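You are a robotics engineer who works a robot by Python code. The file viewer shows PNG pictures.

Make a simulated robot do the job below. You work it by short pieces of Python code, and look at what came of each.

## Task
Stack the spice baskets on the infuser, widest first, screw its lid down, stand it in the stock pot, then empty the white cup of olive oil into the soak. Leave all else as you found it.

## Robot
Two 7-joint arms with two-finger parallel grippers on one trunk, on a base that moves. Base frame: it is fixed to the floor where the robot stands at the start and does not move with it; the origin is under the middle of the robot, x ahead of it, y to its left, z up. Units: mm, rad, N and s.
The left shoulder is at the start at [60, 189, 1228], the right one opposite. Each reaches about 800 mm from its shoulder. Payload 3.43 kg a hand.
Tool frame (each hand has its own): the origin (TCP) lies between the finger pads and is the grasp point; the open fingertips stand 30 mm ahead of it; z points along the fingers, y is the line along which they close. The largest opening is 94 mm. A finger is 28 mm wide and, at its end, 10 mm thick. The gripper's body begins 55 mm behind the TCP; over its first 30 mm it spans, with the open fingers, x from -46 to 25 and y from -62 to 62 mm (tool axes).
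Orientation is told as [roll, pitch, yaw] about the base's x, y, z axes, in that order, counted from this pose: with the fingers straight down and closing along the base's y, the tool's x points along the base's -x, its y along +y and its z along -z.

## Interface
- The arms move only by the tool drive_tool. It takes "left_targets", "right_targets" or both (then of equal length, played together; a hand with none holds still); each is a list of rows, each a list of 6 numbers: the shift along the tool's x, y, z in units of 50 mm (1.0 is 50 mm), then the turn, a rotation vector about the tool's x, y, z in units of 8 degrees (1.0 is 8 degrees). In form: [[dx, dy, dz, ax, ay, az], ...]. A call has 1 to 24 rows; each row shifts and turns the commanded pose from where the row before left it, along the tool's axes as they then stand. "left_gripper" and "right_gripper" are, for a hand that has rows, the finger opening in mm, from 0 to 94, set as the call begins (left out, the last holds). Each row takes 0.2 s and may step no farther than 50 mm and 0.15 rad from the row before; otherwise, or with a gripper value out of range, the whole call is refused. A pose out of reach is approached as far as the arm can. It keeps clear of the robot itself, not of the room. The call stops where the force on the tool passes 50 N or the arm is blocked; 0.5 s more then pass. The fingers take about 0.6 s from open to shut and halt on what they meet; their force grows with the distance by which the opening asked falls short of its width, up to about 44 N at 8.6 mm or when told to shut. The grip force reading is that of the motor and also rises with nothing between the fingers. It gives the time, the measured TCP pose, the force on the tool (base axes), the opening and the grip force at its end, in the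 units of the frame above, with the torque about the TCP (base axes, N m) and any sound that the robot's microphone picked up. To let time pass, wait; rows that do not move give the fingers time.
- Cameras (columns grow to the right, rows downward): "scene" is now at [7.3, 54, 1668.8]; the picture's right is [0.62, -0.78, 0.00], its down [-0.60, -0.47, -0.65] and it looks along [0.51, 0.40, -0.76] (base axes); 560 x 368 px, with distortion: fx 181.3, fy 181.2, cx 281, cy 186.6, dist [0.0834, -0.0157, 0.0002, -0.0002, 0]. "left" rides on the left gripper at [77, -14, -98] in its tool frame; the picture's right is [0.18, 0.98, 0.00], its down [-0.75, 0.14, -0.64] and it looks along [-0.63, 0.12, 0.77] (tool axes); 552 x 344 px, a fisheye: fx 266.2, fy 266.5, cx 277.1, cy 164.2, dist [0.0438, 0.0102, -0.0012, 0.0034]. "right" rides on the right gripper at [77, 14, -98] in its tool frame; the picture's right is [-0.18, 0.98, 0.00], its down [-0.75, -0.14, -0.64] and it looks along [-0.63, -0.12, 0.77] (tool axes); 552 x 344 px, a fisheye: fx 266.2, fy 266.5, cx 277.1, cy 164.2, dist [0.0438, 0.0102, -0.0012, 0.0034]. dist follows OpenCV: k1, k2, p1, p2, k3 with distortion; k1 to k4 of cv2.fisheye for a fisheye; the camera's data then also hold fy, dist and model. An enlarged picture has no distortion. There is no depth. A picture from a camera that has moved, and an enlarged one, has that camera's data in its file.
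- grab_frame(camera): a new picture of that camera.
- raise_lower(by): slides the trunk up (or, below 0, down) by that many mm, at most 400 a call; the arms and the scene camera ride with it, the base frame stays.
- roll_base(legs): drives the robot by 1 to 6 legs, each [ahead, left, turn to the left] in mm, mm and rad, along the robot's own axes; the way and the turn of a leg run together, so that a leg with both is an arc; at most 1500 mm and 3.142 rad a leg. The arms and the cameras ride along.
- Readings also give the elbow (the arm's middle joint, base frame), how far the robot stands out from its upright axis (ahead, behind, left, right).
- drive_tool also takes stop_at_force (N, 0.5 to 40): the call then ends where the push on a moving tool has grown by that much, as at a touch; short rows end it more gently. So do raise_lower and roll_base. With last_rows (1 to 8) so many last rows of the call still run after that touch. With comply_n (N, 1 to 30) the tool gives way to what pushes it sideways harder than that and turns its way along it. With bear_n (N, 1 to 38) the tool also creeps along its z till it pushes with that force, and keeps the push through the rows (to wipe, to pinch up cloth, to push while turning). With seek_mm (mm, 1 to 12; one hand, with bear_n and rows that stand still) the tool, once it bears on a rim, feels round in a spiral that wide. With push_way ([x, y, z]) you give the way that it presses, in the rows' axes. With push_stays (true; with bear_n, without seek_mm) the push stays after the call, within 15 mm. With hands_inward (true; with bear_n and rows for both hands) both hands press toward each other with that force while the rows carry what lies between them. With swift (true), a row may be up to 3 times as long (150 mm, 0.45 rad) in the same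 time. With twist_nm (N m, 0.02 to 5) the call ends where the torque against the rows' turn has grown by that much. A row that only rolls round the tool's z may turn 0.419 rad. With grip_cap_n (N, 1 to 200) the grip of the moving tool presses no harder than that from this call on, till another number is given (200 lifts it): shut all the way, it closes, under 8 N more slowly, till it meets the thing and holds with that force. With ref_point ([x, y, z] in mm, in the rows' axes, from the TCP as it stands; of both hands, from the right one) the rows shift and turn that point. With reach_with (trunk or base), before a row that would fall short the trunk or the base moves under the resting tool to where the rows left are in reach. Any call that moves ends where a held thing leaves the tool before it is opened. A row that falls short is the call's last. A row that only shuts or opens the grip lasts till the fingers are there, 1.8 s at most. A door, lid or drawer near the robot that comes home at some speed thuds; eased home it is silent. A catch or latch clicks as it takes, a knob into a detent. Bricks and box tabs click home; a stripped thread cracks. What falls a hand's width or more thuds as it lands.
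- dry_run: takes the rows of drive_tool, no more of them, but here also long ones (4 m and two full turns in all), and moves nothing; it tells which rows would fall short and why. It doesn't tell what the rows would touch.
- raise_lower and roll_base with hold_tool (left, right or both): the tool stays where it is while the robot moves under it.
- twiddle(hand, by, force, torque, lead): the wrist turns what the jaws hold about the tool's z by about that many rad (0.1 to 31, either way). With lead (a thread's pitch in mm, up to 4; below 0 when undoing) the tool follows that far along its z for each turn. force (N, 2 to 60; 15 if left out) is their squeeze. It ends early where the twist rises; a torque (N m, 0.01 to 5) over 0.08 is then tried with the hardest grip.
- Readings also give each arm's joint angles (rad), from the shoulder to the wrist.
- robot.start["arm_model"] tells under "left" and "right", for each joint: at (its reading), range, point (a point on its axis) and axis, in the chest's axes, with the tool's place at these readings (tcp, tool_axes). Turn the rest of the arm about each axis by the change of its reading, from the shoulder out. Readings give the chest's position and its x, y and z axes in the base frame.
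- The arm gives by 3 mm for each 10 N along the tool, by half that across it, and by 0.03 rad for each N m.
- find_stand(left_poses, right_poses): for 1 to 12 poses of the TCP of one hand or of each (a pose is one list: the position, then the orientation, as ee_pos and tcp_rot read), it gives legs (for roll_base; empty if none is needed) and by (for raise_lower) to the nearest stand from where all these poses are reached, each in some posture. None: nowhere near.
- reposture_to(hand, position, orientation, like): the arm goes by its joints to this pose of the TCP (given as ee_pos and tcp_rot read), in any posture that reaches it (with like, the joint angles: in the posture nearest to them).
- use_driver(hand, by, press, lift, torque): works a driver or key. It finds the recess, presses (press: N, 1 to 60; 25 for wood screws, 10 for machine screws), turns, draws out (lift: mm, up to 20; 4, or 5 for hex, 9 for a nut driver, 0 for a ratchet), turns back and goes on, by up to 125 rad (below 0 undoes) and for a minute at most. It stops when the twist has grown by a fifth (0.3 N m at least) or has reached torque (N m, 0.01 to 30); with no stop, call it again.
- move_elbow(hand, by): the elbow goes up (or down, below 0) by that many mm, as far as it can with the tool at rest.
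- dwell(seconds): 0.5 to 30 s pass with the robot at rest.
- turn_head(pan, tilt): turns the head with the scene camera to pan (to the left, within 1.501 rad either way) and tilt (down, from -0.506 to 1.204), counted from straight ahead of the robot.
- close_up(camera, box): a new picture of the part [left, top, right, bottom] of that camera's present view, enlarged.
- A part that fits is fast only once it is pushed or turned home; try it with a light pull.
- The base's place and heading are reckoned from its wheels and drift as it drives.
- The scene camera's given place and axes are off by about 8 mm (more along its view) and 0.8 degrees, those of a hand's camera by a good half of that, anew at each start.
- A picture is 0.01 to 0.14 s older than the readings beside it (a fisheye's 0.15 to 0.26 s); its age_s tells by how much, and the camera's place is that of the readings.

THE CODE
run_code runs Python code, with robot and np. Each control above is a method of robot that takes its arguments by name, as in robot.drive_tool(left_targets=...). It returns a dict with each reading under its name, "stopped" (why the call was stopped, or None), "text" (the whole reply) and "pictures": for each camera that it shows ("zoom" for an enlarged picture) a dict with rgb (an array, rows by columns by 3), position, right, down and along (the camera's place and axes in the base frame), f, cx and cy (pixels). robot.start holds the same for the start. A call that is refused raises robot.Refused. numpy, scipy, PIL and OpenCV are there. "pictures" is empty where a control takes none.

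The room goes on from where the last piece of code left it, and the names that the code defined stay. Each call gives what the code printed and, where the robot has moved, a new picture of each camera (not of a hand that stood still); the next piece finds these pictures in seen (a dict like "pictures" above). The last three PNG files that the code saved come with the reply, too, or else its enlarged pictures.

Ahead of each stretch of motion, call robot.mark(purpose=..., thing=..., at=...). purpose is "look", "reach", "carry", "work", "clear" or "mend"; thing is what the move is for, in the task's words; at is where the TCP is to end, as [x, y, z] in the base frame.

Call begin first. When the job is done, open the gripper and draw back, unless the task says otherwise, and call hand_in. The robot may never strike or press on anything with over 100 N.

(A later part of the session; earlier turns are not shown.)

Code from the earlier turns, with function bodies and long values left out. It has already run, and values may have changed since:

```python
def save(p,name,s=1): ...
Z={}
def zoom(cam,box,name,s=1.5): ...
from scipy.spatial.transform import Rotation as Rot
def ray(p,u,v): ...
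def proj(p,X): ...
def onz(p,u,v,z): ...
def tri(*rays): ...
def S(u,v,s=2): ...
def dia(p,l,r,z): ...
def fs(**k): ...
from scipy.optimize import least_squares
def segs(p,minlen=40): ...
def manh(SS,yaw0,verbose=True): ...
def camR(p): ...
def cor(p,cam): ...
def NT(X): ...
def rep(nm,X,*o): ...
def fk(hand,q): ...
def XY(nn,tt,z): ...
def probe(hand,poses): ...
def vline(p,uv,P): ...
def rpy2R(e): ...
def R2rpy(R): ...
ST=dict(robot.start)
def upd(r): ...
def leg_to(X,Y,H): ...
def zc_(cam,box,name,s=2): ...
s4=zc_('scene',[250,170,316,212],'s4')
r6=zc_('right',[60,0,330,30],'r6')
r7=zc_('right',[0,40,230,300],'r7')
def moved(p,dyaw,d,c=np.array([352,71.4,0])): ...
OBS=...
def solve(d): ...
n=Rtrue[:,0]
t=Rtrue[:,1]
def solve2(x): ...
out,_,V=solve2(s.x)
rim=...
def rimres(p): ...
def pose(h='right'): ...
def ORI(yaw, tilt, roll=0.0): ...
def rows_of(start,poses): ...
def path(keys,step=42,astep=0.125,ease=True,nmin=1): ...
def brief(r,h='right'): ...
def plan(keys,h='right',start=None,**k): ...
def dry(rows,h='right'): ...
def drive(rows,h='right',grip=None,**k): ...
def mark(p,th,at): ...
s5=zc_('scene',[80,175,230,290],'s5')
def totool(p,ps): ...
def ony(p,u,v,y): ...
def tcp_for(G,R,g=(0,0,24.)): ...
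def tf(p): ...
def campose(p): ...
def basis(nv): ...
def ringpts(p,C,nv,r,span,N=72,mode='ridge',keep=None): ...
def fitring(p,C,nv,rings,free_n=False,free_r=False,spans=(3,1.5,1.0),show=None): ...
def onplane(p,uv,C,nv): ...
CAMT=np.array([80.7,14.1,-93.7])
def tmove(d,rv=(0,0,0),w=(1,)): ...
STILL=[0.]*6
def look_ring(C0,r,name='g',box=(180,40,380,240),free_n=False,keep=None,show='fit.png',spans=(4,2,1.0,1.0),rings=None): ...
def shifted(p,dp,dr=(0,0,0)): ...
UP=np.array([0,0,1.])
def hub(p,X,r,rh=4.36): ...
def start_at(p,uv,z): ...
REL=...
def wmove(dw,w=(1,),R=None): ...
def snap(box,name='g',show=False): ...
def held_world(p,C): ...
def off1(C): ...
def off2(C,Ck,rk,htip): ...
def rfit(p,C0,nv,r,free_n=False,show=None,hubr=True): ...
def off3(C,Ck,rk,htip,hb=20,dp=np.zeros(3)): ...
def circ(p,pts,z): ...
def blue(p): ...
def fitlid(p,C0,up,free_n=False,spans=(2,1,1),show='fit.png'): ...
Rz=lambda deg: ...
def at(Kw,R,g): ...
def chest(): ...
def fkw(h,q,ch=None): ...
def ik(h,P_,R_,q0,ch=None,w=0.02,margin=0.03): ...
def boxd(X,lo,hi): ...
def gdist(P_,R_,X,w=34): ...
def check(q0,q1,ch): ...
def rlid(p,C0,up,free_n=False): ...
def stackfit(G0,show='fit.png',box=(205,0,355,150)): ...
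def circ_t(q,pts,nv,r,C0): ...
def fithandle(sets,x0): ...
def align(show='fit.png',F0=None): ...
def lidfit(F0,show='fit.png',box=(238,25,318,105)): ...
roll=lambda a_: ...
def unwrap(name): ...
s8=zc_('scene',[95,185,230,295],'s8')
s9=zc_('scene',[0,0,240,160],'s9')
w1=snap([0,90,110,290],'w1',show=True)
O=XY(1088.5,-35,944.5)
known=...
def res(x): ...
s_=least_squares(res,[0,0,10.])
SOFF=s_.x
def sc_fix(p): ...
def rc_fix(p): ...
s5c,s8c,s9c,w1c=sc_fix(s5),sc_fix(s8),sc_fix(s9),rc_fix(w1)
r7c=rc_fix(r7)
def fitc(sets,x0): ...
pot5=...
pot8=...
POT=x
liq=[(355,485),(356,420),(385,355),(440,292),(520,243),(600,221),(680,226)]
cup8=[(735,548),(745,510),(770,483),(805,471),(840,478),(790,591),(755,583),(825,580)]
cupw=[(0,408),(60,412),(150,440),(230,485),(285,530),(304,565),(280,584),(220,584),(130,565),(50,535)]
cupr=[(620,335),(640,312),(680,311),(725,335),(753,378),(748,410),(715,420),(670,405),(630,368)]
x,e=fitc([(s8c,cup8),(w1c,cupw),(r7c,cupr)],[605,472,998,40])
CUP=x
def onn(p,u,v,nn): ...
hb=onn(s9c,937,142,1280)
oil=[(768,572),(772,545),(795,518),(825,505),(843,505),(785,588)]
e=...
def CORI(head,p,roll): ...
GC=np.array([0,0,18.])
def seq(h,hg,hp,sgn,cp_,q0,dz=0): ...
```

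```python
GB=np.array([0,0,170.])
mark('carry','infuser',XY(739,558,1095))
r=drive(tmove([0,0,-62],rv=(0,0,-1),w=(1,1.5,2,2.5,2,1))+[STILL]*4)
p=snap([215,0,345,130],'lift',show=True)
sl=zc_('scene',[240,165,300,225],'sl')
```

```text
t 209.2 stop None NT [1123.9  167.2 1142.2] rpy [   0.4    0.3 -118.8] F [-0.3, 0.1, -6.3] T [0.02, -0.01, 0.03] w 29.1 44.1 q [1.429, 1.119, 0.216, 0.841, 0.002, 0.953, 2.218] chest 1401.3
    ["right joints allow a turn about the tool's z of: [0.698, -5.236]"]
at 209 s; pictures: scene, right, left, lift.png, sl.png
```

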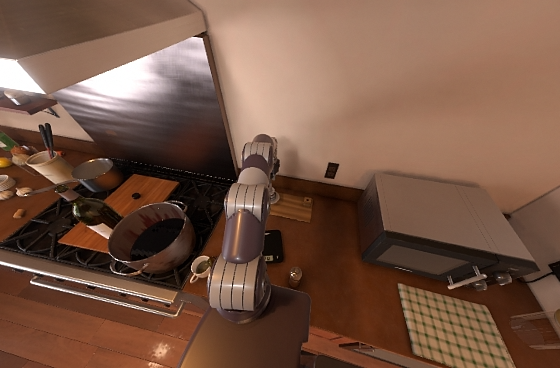

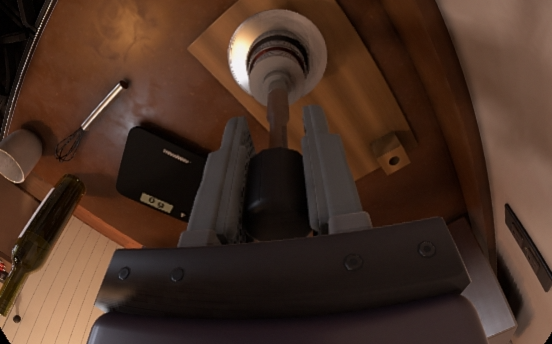

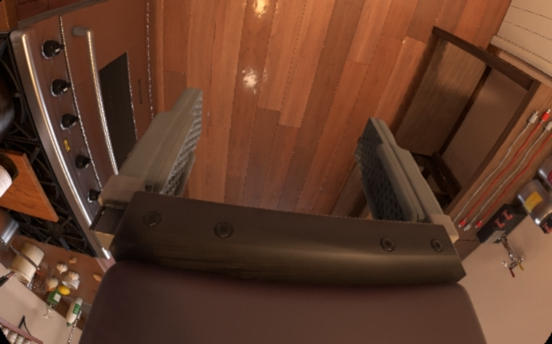

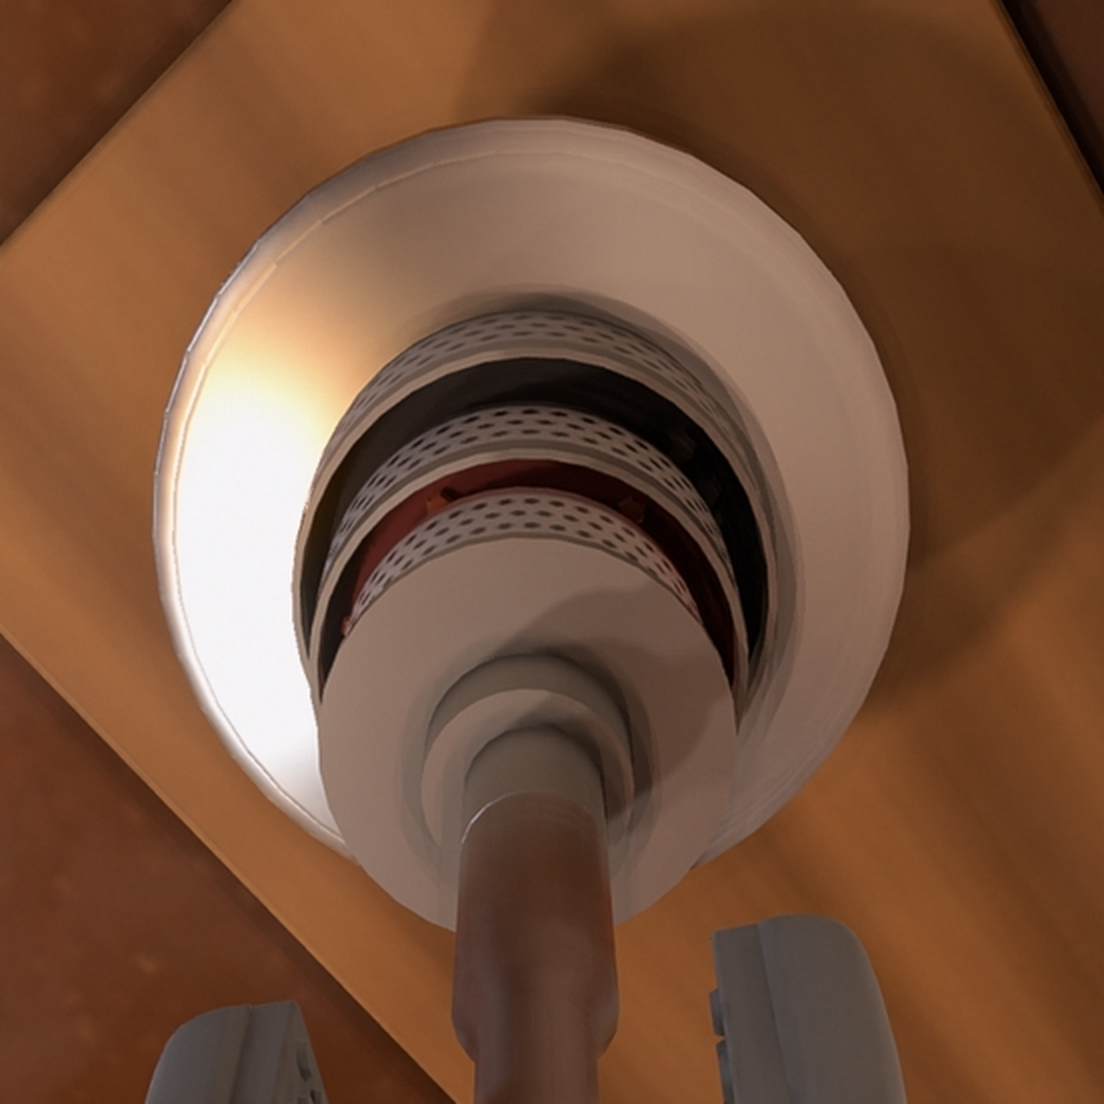

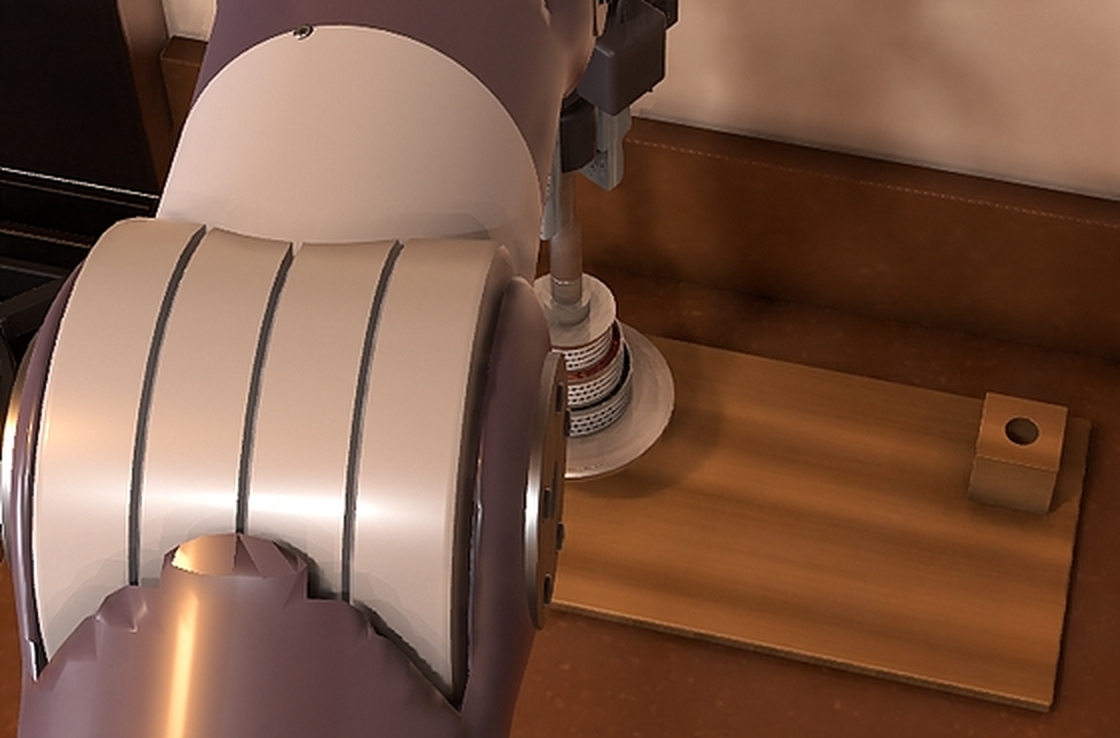

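```python
SH=np.array([582,86.])
def carry_pose(nn,tt,z,psi,tau):
    a_=np.arctan2(tt-SH[1],nn-SH[0]);dirv=n*np.cos(a_)+t*np.sin(a_)
    R_=Rot.from_rotvec(np.cross(-UP,dirv)*np.radians(tau)).as_matrix()@ORI(psi,0)
    return at(XY(nn,tt,z),R_,GB)
keys=[carry_pose(1105,195,1030,-112,2),carry_pose(1040,310,1120,-90,6),carry_pose(930,445,1160,-62,8),carry_pose(815,530,1160,-40,8),carry_pose(742,560,1150,-28,7.5)]
q=np.array(ST['right_joint angles'])
for k in keys+[carry_pose(742,560,1080,-28,2.5),carry_pose(742,560,1020,-28,0),carry_pose(742,560,920,-28,0)]:
    q,e=ik('right',*k,q);print(np.round(q,2).tolist(),round(e,1),NT(fkw('right',q)[2][3]))
rows=plan(keys,step=30,astep=0.09);print(len(rows));dry(rows[:24])
```

```text
[1.37, 0.87, 0.28, 1.05, -0.0, 0.91, 2.16] 0.0 [ 858.1  143.3 1535.9]
[1.12, 0.55, 0.31, 1.3, -0.0, 0.88, 2.03] 0.0 [ 785.6  184.9 1614.3]
[0.77, 0.42, 0.3, 1.38, -0.0, 0.89, 1.89] 0.0 [ 720.4  227.5 1640.8]
[0.49, 0.43, 0.3, 1.37, -0.0, 0.89, 1.79] 0.0 [ 675.4  261.7 1639.8]
[0.33, 0.45, 0.31, 1.37, -0.0, 0.88, 1.74] 0.0 [ 648.1  278.4 1635.5]
[0.33, 0.65, 0.31, 1.25, -0.0, 0.88, 1.74] 0.0 [ 661.8  319.4 1589.2]
[0.33, 0.81, 0.32, 1.16, -0.0, 0.85, 1.74] 0.0 [ 670.3  344.9 1546.7]
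[0.33, 1.03, 0.36, 1.05, -0.0, 0.71, 1.74] 0.0 [ 678.2  368.5 1478.5]
22
22 rows: every row is in reach
at 209 s; pictures: scene
```

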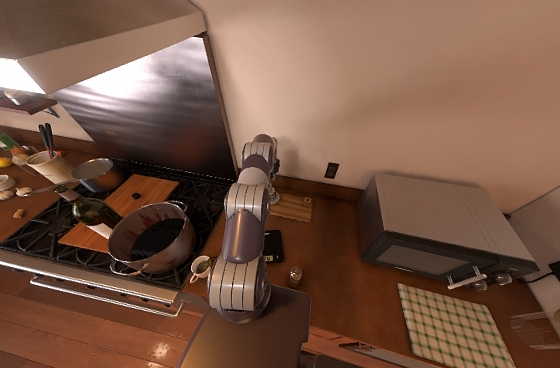

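```python
r=drive(rows+[STILL]*2)
p=snap([130,0,430,200],'pot1',show=True)
s10=zc_('scene',[95,150,230,290],'s10')
l6=zc_('left',[0,100,120,300],'l6')
```

```text
t 214.8 stop None NT [ 734.6  538.8 1317.5] rpy [  7.1   1.2 -27.6] F [-0.3, 0.3, -6.3] T [-0.11, 0.03, 0.04] w 29.1 43.7 q [0.342, 0.429, 0.339, 1.361, 0.005, 0.885, 1.716] chest 1401.5
    ["right joints allow a turn about the tool's z of: [1.222, -4.712]"]
at 215 s; pictures: scene, right, pot1.png, s10.png, l6.png
```

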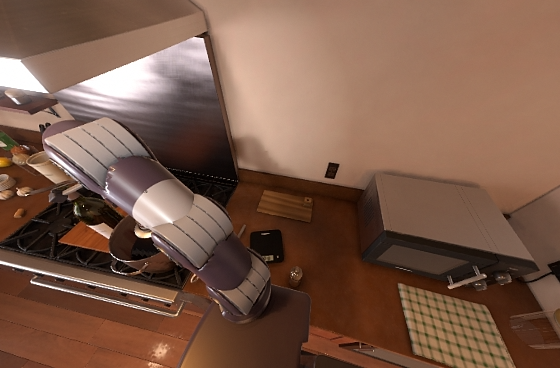

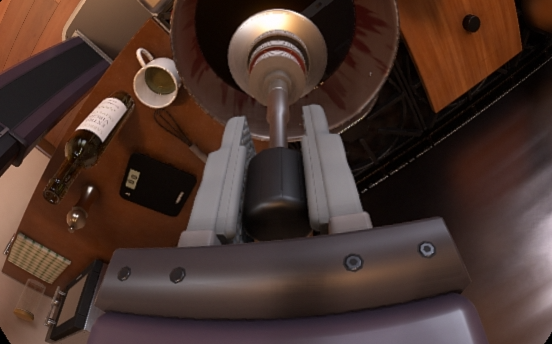

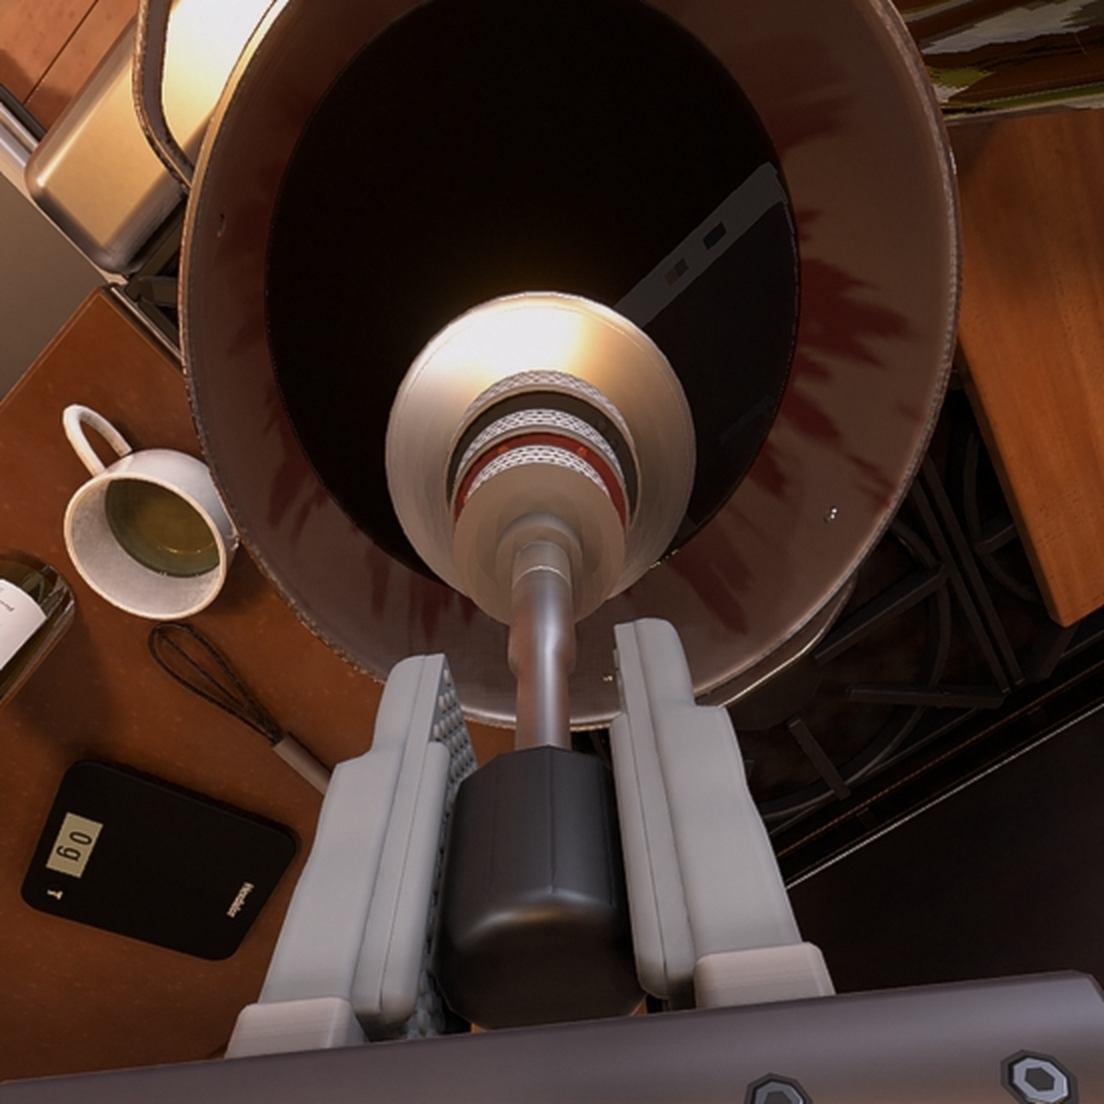

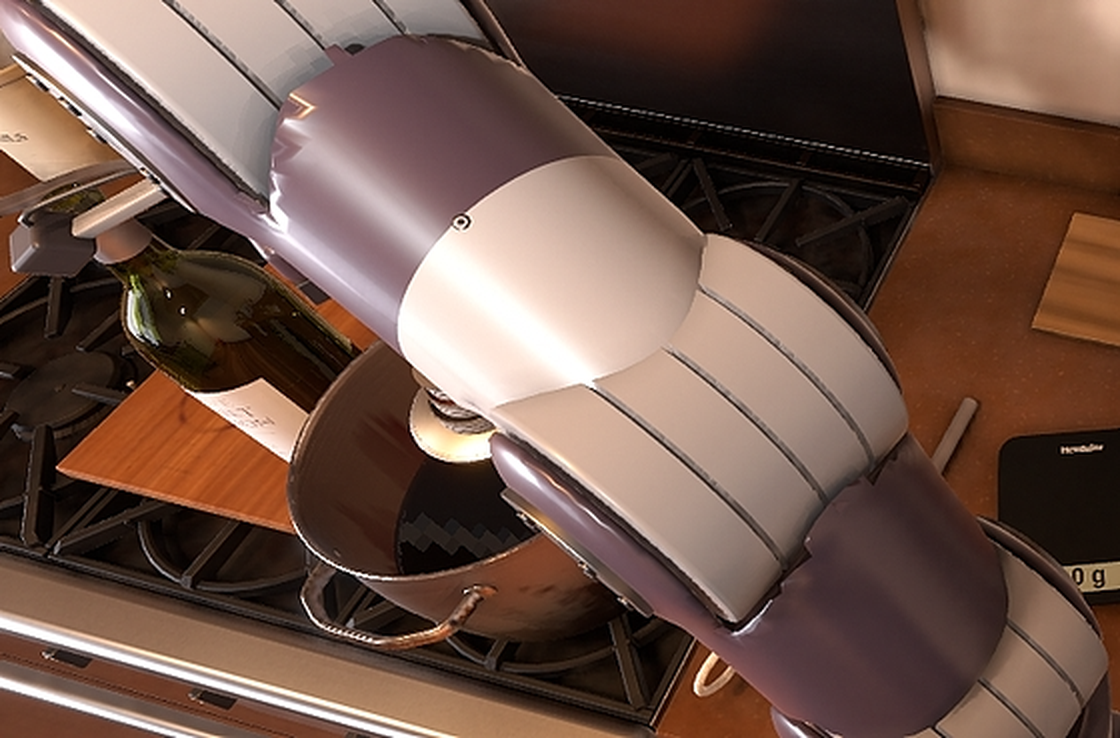

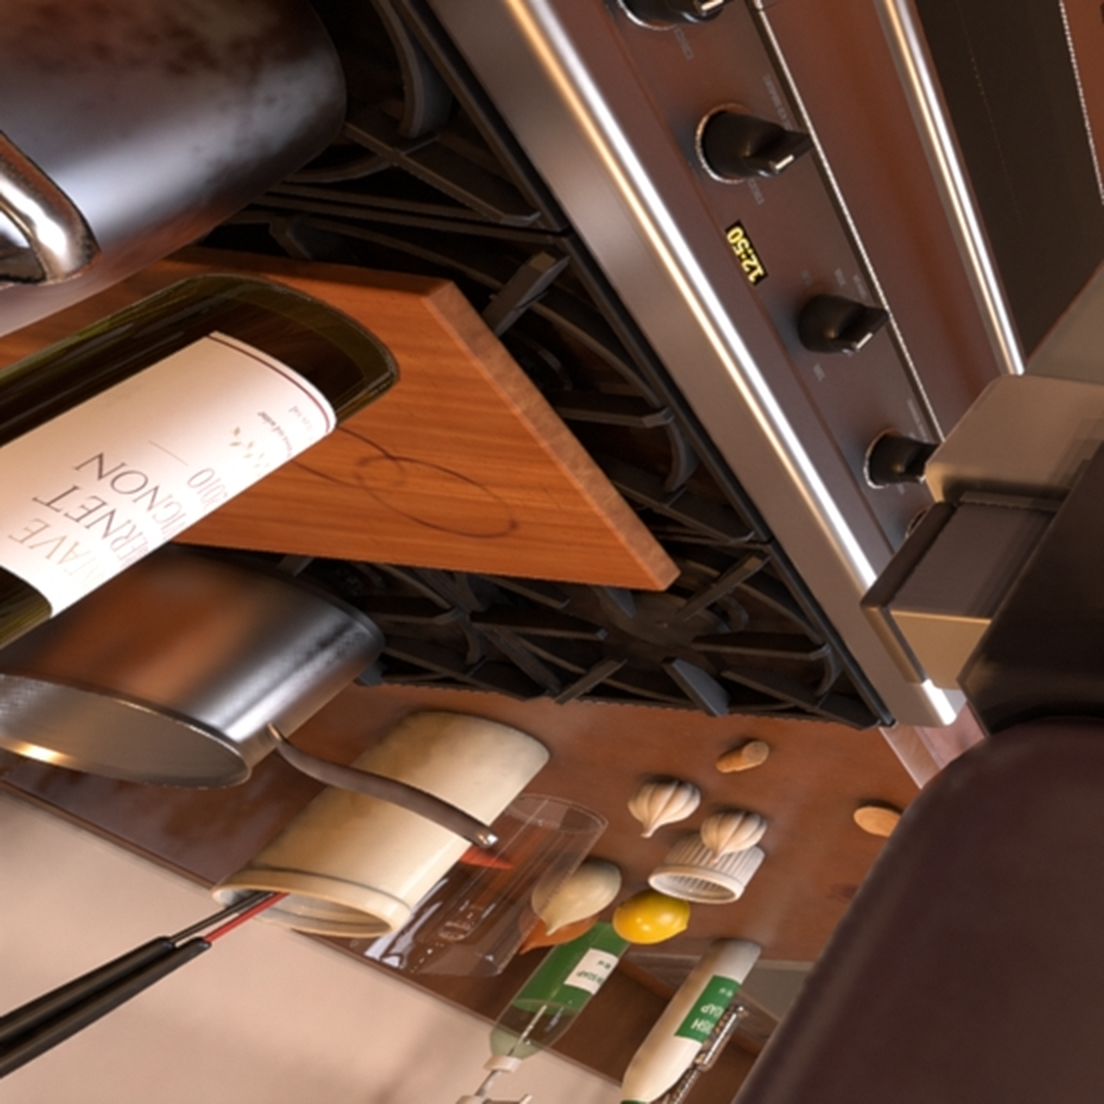

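```python
pp=rc_fix(Z['pot1'])
potp=[(285,5),(215,130),(186,230),(181,330),(200,440),(245,545),(310,630),(380,683),(480,722),(590,726),(720,688),(820,615),(895,515),(945,390),(961,260),(945,130),(895,10)]
x,e=fitc([(s5c,pot5),(s8c,pot8),(pp,potp)],POT);print('pot',NT(x[:3]),x[3],e);POT=x
liqp=[(420,5),(340,75),(290,160),(267,280),(280,400),(330,500),(400,562),(700,528),(770,425),(800,290),(785,175),(740,80),(665,8)]
x,e=fitc([(s8c,liq),(pp,liqp)],[*POT[:2],990,125]);print('liquid',NT(x[:3]),x[3],e)
cupp=[(64,525),(75,492),(110,475),(160,484),(205,512),(228,555),(218,595),(180,619),(135,612),(88,575)]
x,e=fitc([(s8c,cup8),(w1c,cupw),(pp,cupp)],CUP);print('cup',NT(x[:3]),x[3],e);CUP=x
print('handle tip',*(lambda o:(NT(o[0]),o[1]))(tri(ray(s8c,*S(735,643)),ray(pp,*S(68,408)))))
print('counter corner',NT(onz(pp,*S(103,287),912)),NT(onz(s8c,*S(682,692),912)))
pc=snap([125,40,190,115],'cuptop',show=True)
```

```text
pot [ 747.   578.1 1114.1] 133.18679871415398 3.138004419196477
liquid [748.1 578.7 977.2] 130.4480423373204 1.6273279263155018
cup [686.6 361.5 991.9] 38.76850871833297 3.3411555693948713
handle tip [620.7 378.4 961.7] [0.8, 0.8]
counter corner [593.6 420.7 912. ] [595.4 418.9 912. ]
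at 215 s; pictures: cuptop.png
```

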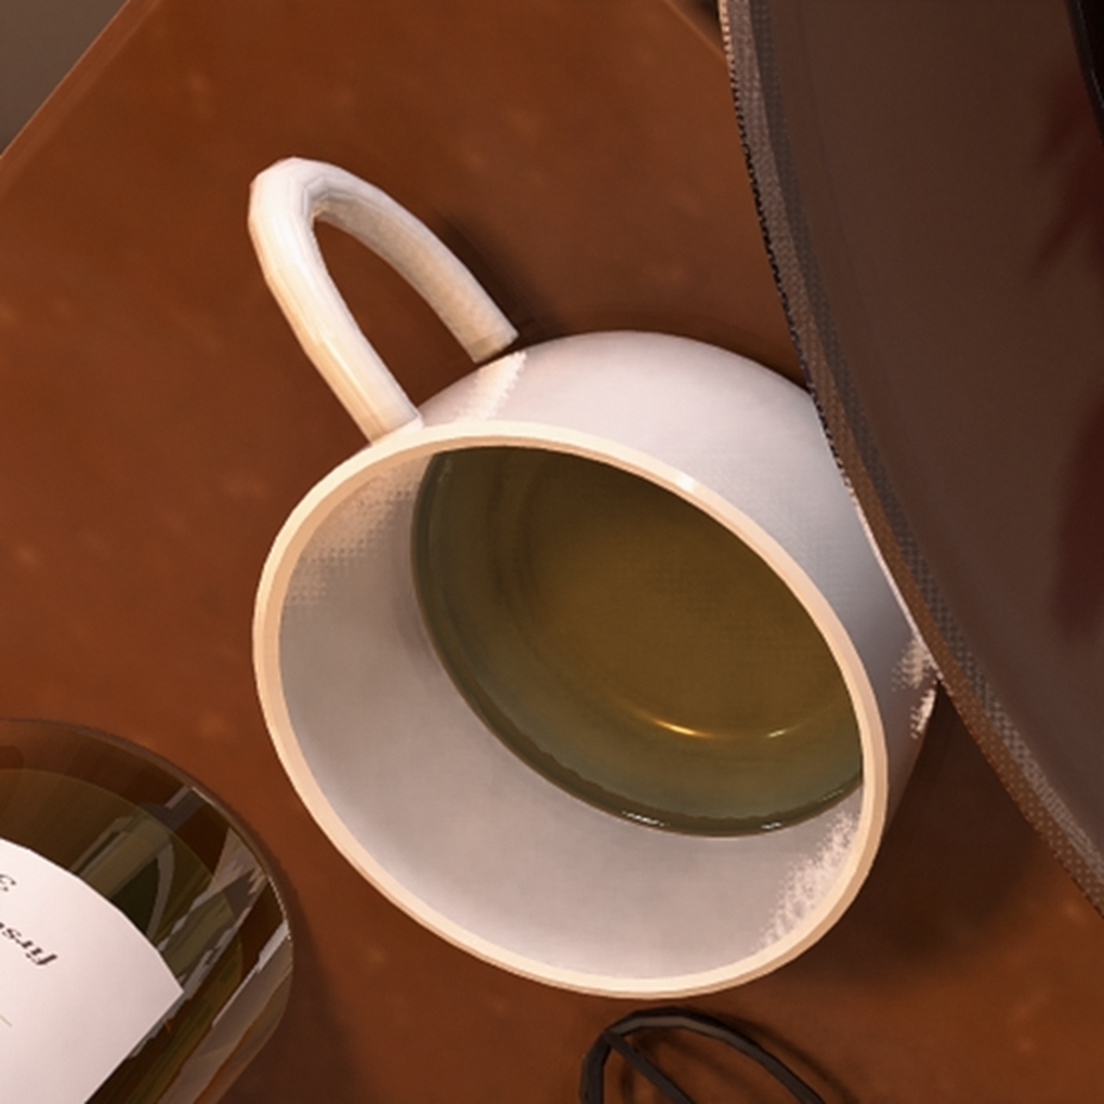

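```python
mark('carry','infuser',XY(782,565,1090))
keys=[carry_pose(765,564,1095,-28,4.5),carry_pose(780,565,1035,-28,0.8),carry_pose(782,565,990,-28,0)]
rows=plan(keys,step=22,astep=0.05);dry(rows)
r=drive(rows)
if not r['stopped']:
    r=drive(wmove([0,0,-88],w=[1]*18),stop_at_force=4)
    r=upd(robot.dwell(seconds=0.6));brief(r)
p=snap([170,0,390,180],'pot2',show=True)
```

```text
9 rows: every row is in reach
t 217.2 stop None NT [ 782.3  563.5 1160.5] rpy [  0.1   0.3 -28.2] F [0.0, -0.4, -5.3] T [-0.02, 0.05, 0.04] w 29.1 44.5 q [0.414, 0.92, 0.323, 1.037, 0.009, 0.86, 1.649] chest 1401.5
    ["right joints allow a turn about the tool's z of: [1.222, -4.538]"]
t 220.4 stop stopped in row 13 (right hand): the force on the tool changed by as much as was asked; the commanded pose now lies on the row's line, as far along as the tool got NT [ 781.5  564.  1107.1] rpy [  0.2   0.3 -28.1] F [-0.4, -0.9, -5.8] T [0.02, 0.03, 0.02] w 29.1 44.1 q [0.41, 1.037, 0.339, 0.976, 0.009, 0.784, 1.651] chest 1401.4
    ["right joints allow a turn about the tool's z of: [1.222, -4.538]", "stopped in row 13 (right hand): the force on the tool changed by as much as was asked; the commanded pose now lies on the row's line, as far along as the tool got"]
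t 221.0 stop None NT [ 781.5  563.6 1107.2] rpy [  0.1   0.2 -28.1] F [-0.4, -0.7, -5.4] T [0.02, 0.03, 0.01] w 29.1 43.7 q [0.41, 1.037, 0.337, 0.976, 0.005, 0.787, 1.655] chest 1401.5
at 221 s; pictures: scene, right, pot2.png
```

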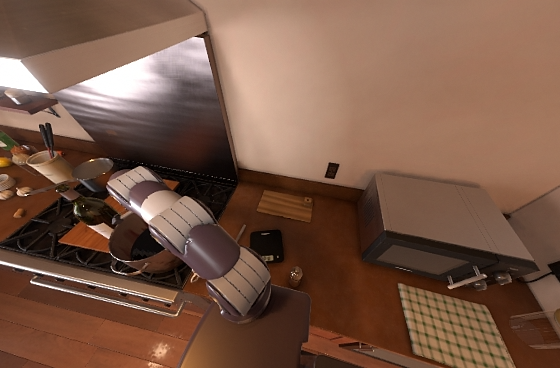

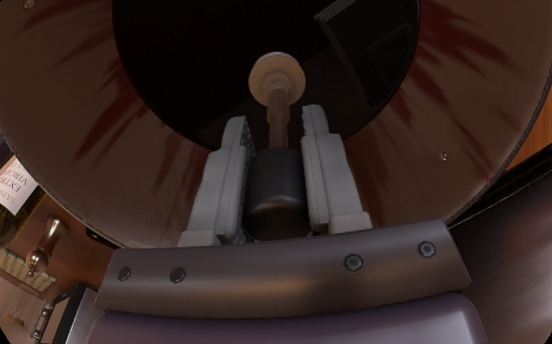

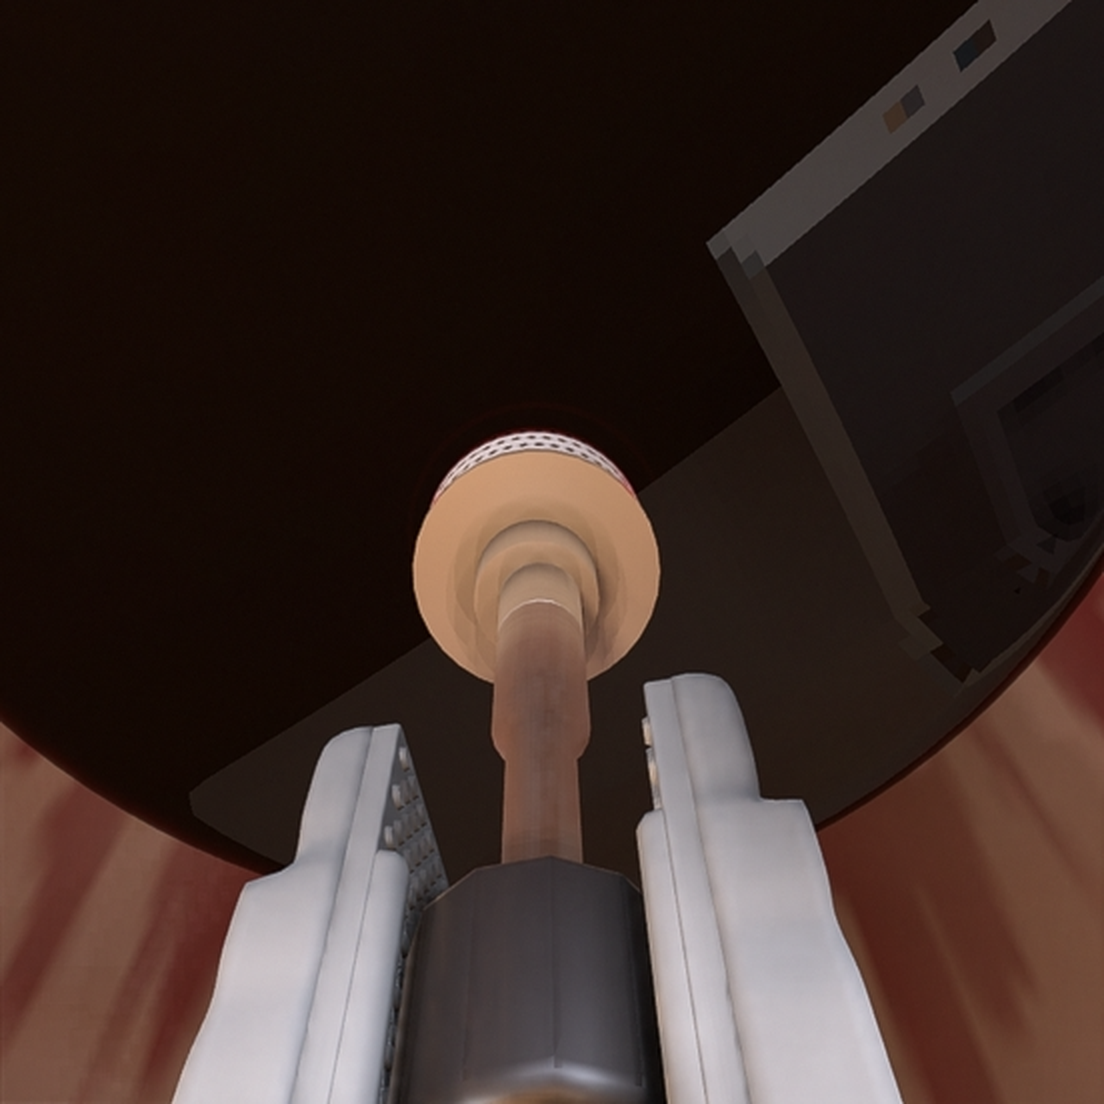

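```python
r=drive(wmove([0,0,-3.5],w=[1]*3)+[STILL]*3)
```

```text
t 222.3 stop None NT [ 782.1  563.6 1107.4] rpy [  0.2   0.3 -28.1] F [0.6, 1.1, 3.9] T [-0.03, 0.11, 0.01] w 29.1 43.5 q [0.41, 1.04, 0.337, 0.972, 0.009, 0.785, 1.651] chest 1401.4
    ["right joints allow a turn about the tool's z of: [1.222, -4.538]"]
at 222 s; pictures: scene
```

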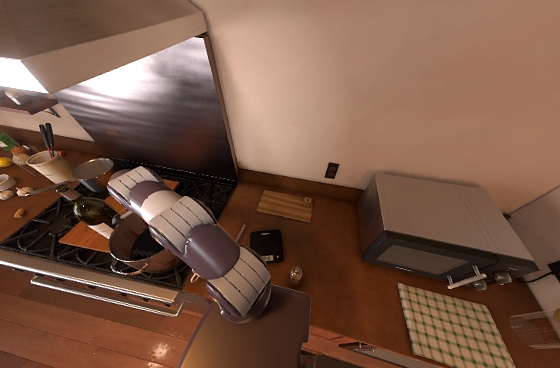

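```python
Pn,Rn=pose()
REST=XY(970,20,1290)
mark('clear','infuser',REST)
r=drive([STILL],grip=56)
keys=[(Pn+[0,0,70],Rn),(Pn+XY(4,-14,125),ORI(-28,0)),(XY(880,420,1285),ORI(-26,3)),(XY(965,220,1295),ORI(-20,5)),(REST,ORI(-12,6))]
rows=plan(keys,step=40);dry(rows)
r=drive(rows+[STILL]*2)
s11=zc_('scene',[95,185,230,295],'s11')
fl_=zc_('left',[160,75,230,155],'fl');fr_=zc_('left',[340,105,410,185],'fr')
```

```text
t 223.8 stop None NT [ 781.9  563.3 1107.9] rpy [  0.1   0.2 -28.1] F [0.6, -0.5, 0.6] T [0.01, -0.04, 0.01] w 55.8 0.1 q [0.41, 1.04, 0.335, 0.972, 0.005, 0.789, 1.655] chest 1401.5
    ["right joints allow a turn about the tool's z of: [1.222, -4.538]"]
19 rows: every row is in reach
t 228.9 stop None NT [ 970.5   19.4 1284.8] rpy [  0.1  -6.1 -11.8] F [0.2, 0.5, 0.3] T [-0.02, -0.03, 0.04] w 55.8 0.1 q [1.745, 0.206, 0.476, 1.681, -0.005, 0.672, 0.044] chest 1401.2
    ["right joints allow a turn about the tool's z of: [2.967, -2.967]"]
at 229 s; pictures: scene, right, s11.png, fl.png, fr.png
```

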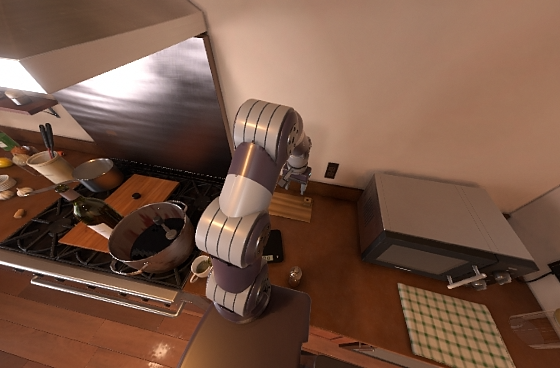

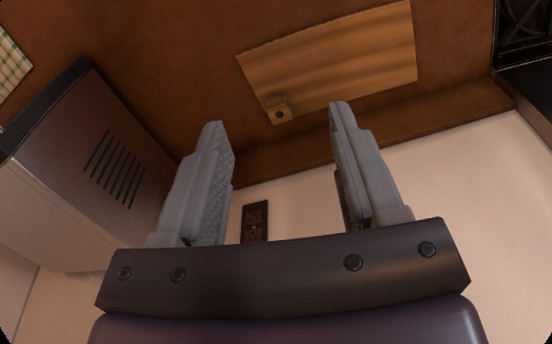

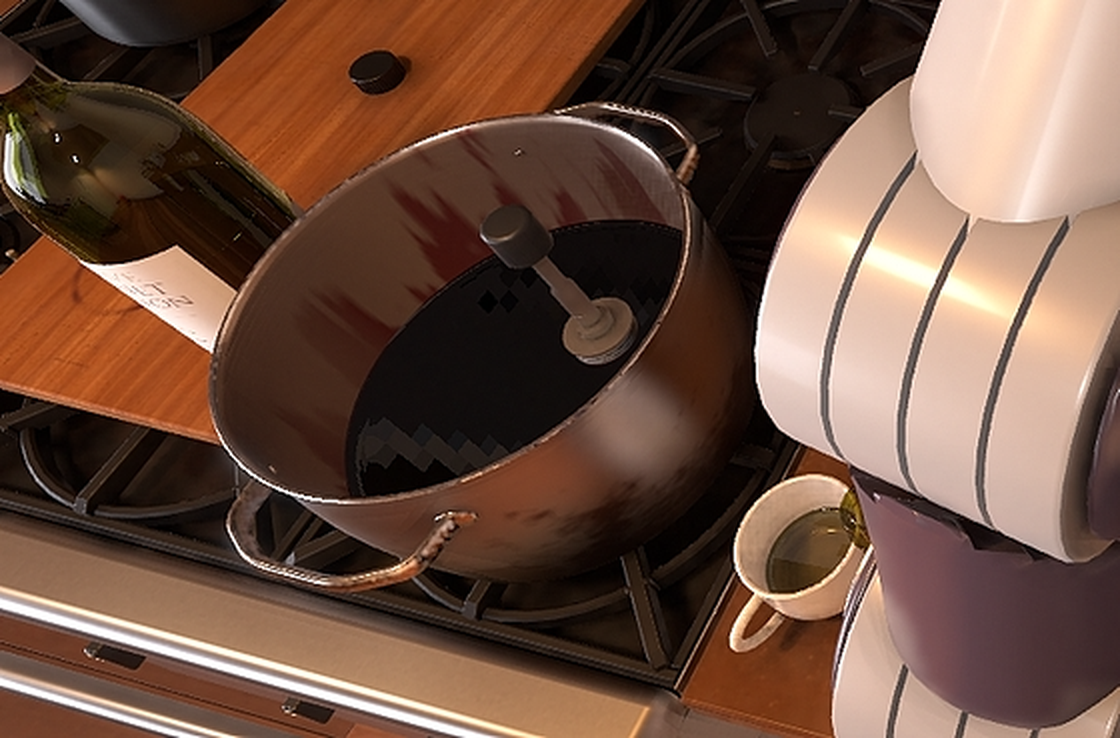

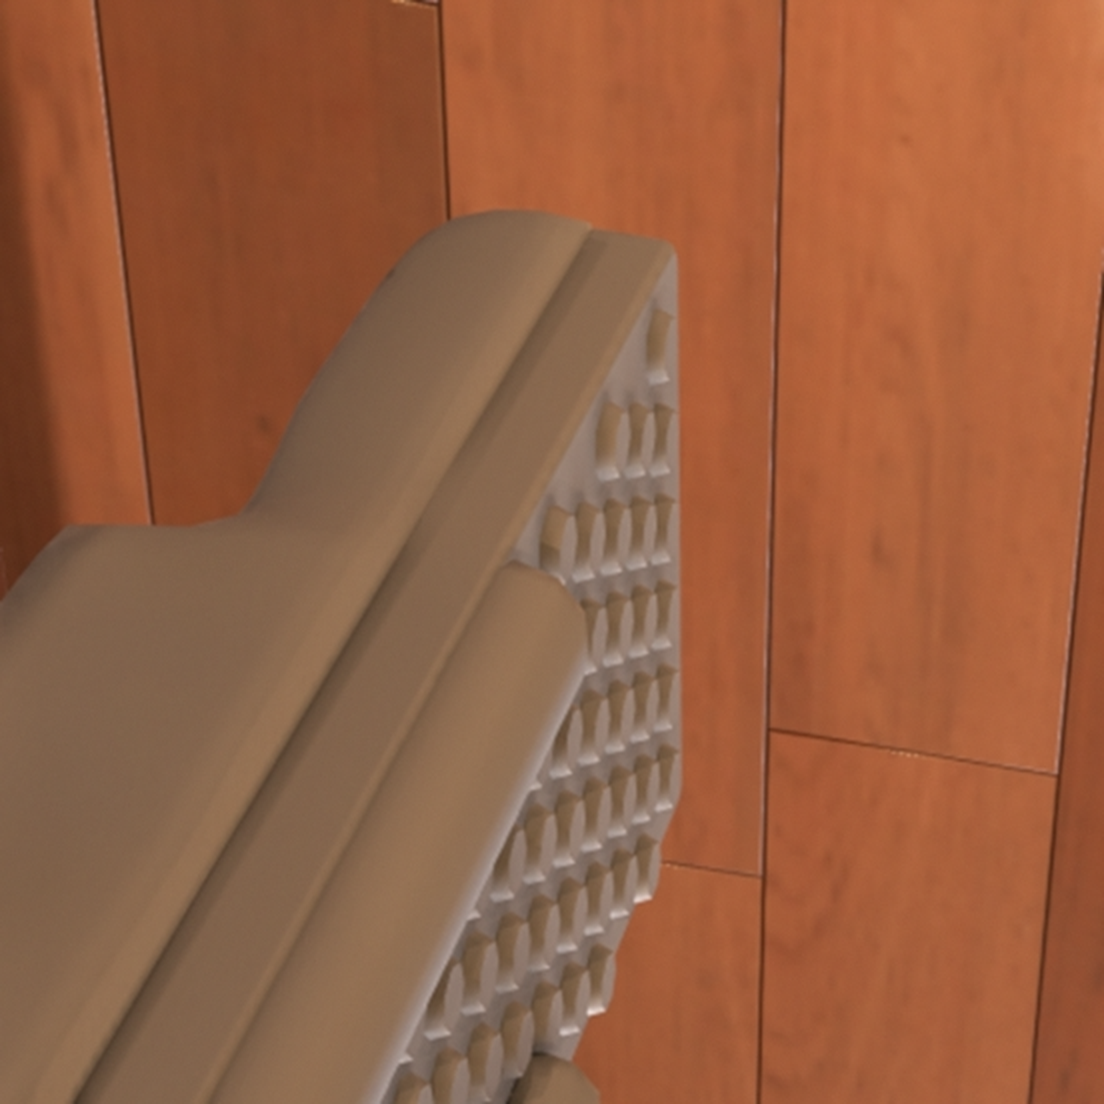

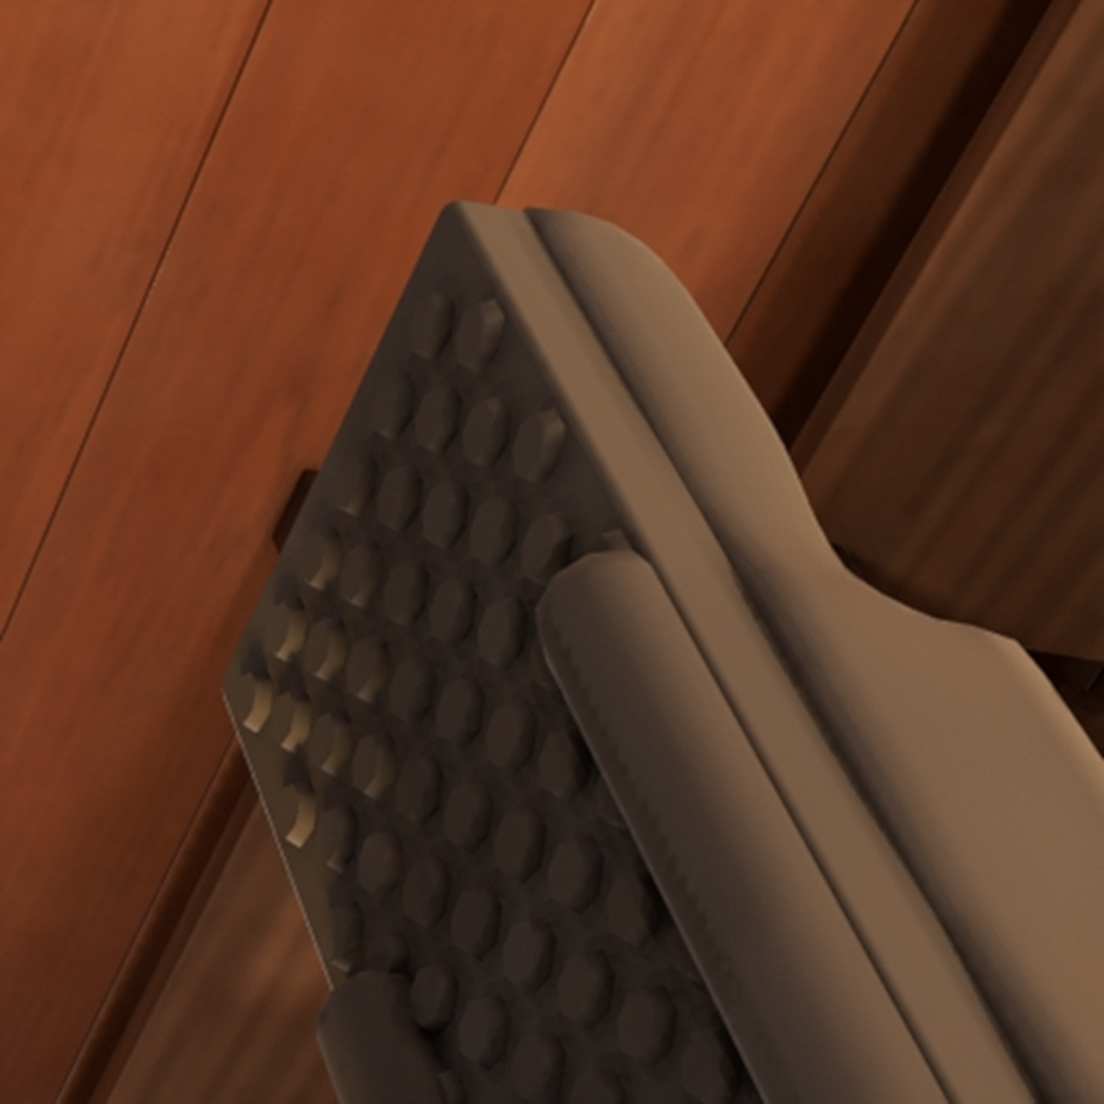

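```python
s11c=sc_fix(s11)
print('handle top',NT(onz(s11c,*S(510,226),1141)),'lid',NT(onz(s11c,*S(598,329),1006)))
psl=pose('left');LCT=camR(totool(fl_,psl));LCT=Rot.from_matrix([LCT,camR(totool(cor(robot.start['pictures']['left'],'left'),(np.array(robot.start['left_ee_pos']),rpy2R(robot.start['left_tcp_rot']))))]).mean().as_matrix()
def tfl(p,c=None):
    q=dict(p);q['position']=np.array(CAML if c is None else c,float);q['right'],q['down'],q['along']=LCT.T;return q
w=47+1.3
obs=[(fl_,(672,243),(13.5,-w,30.3)),(fl_,(681,795),(-14.3,-w,30.3)),(fr_,(451,202),(13.5,w,30.3)),(fr_,(223,690),(-14.3,w,30.3))]
s_=least_squares(lambda c:np.concatenate([proj(tfl(p,c),X)[0]-S(*uv) for p,uv,X in obs]),[77,-14,-98]);CAML=s_.x;print(CAML,np.abs(s_.fun).max())
def campose_l(p):
    R=Rot.from_matrix(camR(p)@LCT.T).as_matrix();return p['position']-R@np.array([77,-14,-98.]),R
CUPW=XY(686.6,361.5,992)
ql=np.array(ST['left_joint angles']);print(ql,NT(psl[0]))
def obstacles(P_,R_,pts):
    # sample points of hand and forearm -> clearance to stove/counter, pot, bottle
    loc=np.array([[x_,y_,z_] for x_ in (-46,25) for y_ in (-62,62) for z_ in (-55,-120)]+[[x_,y_,30] for x_ in (-14,14) for y_ in (-57,57)]+[[105,-14,-100],[80,-14,-130]])
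    X=np.array([NT(x_) for x_ in P_+loc@R_.T])
    d=[boxd(X,[594,-900,0],[1300,430,912]).min(),boxd(X,[505,430,0],[1300,1400,925]).min(),(np.hypot(np.maximum(0,np.hypot(X[:,0]-747,X[:,1]-578)-175),np.maximum(0,X[:,2]-1120))).min(),(np.hypot(np.maximum(0,np.hypot(X[:,0]-658,X[:,1]-243)-32),np.maximum(0,X[:,2]-1200))).min(),boxd(X,[110,-100,1150],[670,175,1310]).min()]
    return np.array(d)
for back,dz,hd,pp_ in ((110,25,-2,15),(150,50,5,18),(200,90,12,22)):
    R_=CORI(hd,pp_,0);P_=XY(686.6,361.5,953+dz)-CORI(-5,0,0)[:,2]*back-R_@GC
    qg,e=ik('left',P_,R_,[-0.54,1.5,0.34,1.0,-1.2,-1.24,-2.85]);print(back,np.round(qg,2).tolist(),round(e,1),NT(P_))
    m=[obstacles(*fkw('left',ql+(qg-ql)*s_)) for s_ in np.linspace(0,1,25)];print('   clear',np.min(m,0))
    print('   ',[NT(fkw('left',ql+(qg-ql)*s_)[0]).round().tolist() for s_ in (0.2,.4,.6,.8)])
```

```text
handle top [ 779.7  553.3 1141. ] lid [ 778.7  555.1 1006. ]
[  77.4  -18.9 -101.9] 1.8273973127385261
[ 0.6 -0.1  0.9  1.4  0.   0.8 -0.6] [   2.8  378.3 1280.4]
110 [-0.5, 1.41, 0.89, 0.67, -1.16, -1.24, -2.97] 0.0 [559.6 371.7 982.7]
   clear [ 49.9  28.7  27.   65.9 152. ]
    [[16.0, 500.0, 1215.0], [117.0, 605.0, 1148.0], [286.0, 633.0, 1080.0], [459.0, 548.0, 1021.0]]
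150 [-0.43, 1.09, 1.36, 0.52, -1.12, -1.18, -2.97] 0.0 [ 520.1  373.1 1008.6]
   clear [ 86.5  58.4  69.9  93.8 150.4]
    [[15.0, 487.0, 1211.0], [105.0, 579.0, 1145.0], [257.0, 605.0, 1083.0], [417.0, 531.0, 1034.0]]
200 [-0.32, 0.7, 1.63, 0.66, -1.13, -1.12, -2.97] 4.4 [ 471.   375.5 1049.7]
   clear [144.9 101.9 114.5 134.2 126.4]
    [[12.0, 466.0, 1215.0], [87.0, 544.0, 1155.0], [219.0, 570.0, 1103.0], [365.0, 512.0, 1064.0]]
at 229 s; pictures: none, as the robot has not moved
```

```python
for hd in (-20,-12,-5):
    for pp_ in (10,18):
        out=[]
        for back,dz in ((110,25),(0,0),(0,120),(0,250)):
            R_=CORI(hd,pp_,0);P_=XY(686.6,361.5,953+dz)-CORI(hd,0,0)[:,2]*back-R_@GC
            js=[]
            for q3 in (-0.1,0.8):
                qg,e=ik('left',P_,R_,[-0.6,1.6-q3*.5,q3,1.2-q3*.5,-1.2,-1.2,-2.7],margin=0);js.append(round(qg[6],2))
            out.append((js,round(qg[4],2),round(qg[5],2),round(e,1)))
        print(hd,pp_,[(list(map(float,a_)),float(b_),float(c_),float(d_)) for a_,b_,c_,d_ in out])
```

```text
-20 10 [([-2.7, -2.6], -1.6, -1.39, 0.0), ([-2.44, -2.44], -1.43, -1.2, 9.6), ([-2.77, -2.63], -1.38, -1.27, 0.0), ([-2.75, -2.6], -1.39, -1.26, 0.0)]
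-20 18 [([-2.76, -2.64], -1.64, -1.25, 0.0), ([-2.5, -2.45], -1.51, -1.12, 0.0), ([-2.76, -2.61], -1.44, -1.14, 0.0), ([-2.69, -2.54], -1.47, -1.13, 0.0)]
-12 10 [([-2.94, -2.8], -1.41, -1.33, 0.0), ([-2.67, -2.6], -1.25, -1.17, 0.0), ([-2.91, -2.75], -1.19, -1.22, 0.0), ([-2.87, -2.7], -1.21, -1.2, 0.0)]
-12 18 [([-2.98, -2.82], -1.43, -1.2, 0.0), ([-2.75, -2.64], -1.28, -1.06, 0.0), ([-2.89, -2.73], -1.23, -1.09, 0.0), ([-2.81, -2.64], -1.28, -1.06, 0.0)]
-5 10 [([-3.0, -2.94], -1.23, -1.32, 0.0), ([-2.85, -2.75], -1.05, -1.15, 0.0), ([-3.0, -2.85], -1.01, -1.2, 0.0), ([-2.96, -2.8], -1.03, -1.17, 0.0)]
-5 18 [([-3.0, -2.95], -1.23, -1.19, 0.0), ([-2.89, -2.76], -1.07, -1.03, 0.0), ([-2.99, -2.82], -1.04, -1.06, 0.0), ([-2.9, -2.73], -1.09, -1.02, 0.0)]
at 229 s; pictures: none, as the robot has not moved
```

```python
HG=-12;RGc=CORI(HG,15,0);GRASP=XY(686.6,361.5,953)
R_=CORI(-8,17,-15);P_=GRASP+[0,0,55]-CORI(-10,0,0)[:,2]*165-R_@GC
qg,e=ik('left',P_,R_,[-0.4,1.3,0.7,0.9,-1.3,-1.24,-2.7]);print(np.round(qg,2).tolist(),round(e,1),NT(P_))
m=[obstacles(*fkw('left',ql+(qg-ql)*s_)) for s_ in np.linspace(0,1,25)];print('clear',np.min(m,0))
print([NT(fkw('left',ql+(qg-ql)*s_)[0]).round().tolist() for s_ in (0.2,.4,.6,.8)])
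if np.min(m)>55 and e<1:
    mark('reach','white cup of olive oil',GRASP-RGc@GC)
    try:
        r=upd(robot.reposture_to(hand='left',position=[float(v) for v in P_],orientation=[float(v) for v in R2rpy(R_)],like=[float(v) for v in qg]));brief(r,'left')
        r=upd(robot.dwell(seconds=0.5))
        lc=zc_('left',[150,0,400,220],'lc')
    except robot.Refused as ex: print(ex)
```

```text
[-0.32, 1.33, 0.73, 0.93, -1.44, -1.25, -2.72] 0.0 [ 507.1  392.5 1013.3]
clear [ 89.1  52.5  67.4 121.3 152. ]
[[-0.0, 487.0, 1223.0], [83.0, 590.0, 1164.0], [239.0, 626.0, 1101.0], [406.0, 553.0, 1045.0]]
at 229 s; pictures: none, as the robot has not moved
```

```python
mark('reach','white cup of olive oil',GRASP-RGc@GC)
try:
    r=upd(robot.reposture_to(hand='left',position=[float(v) for v in P_],orientation=[float(v) for v in R2rpy(R_)],like=[float(v) for v in qg]));brief(r,'left')
    r=upd(robot.dwell(seconds=0.5))
    lc=zc_('left',[150,0,400,220],'lc')
except robot.Refused as ex: print(ex)
```

```text
t 231.8 stop None NT [ 508.2  393.2 1012. ] rpy [  39.8   67.3 -145.9] F [0.4, -0.1, -0.1] T [-0.03, 0.01, 0.01] w 93.5 0.0 q [-0.328, 1.311, 0.764, 0.906, -1.438, -1.246, -2.714] chest 1400.1
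at 232 s; pictures: scene, left, lc.png
```

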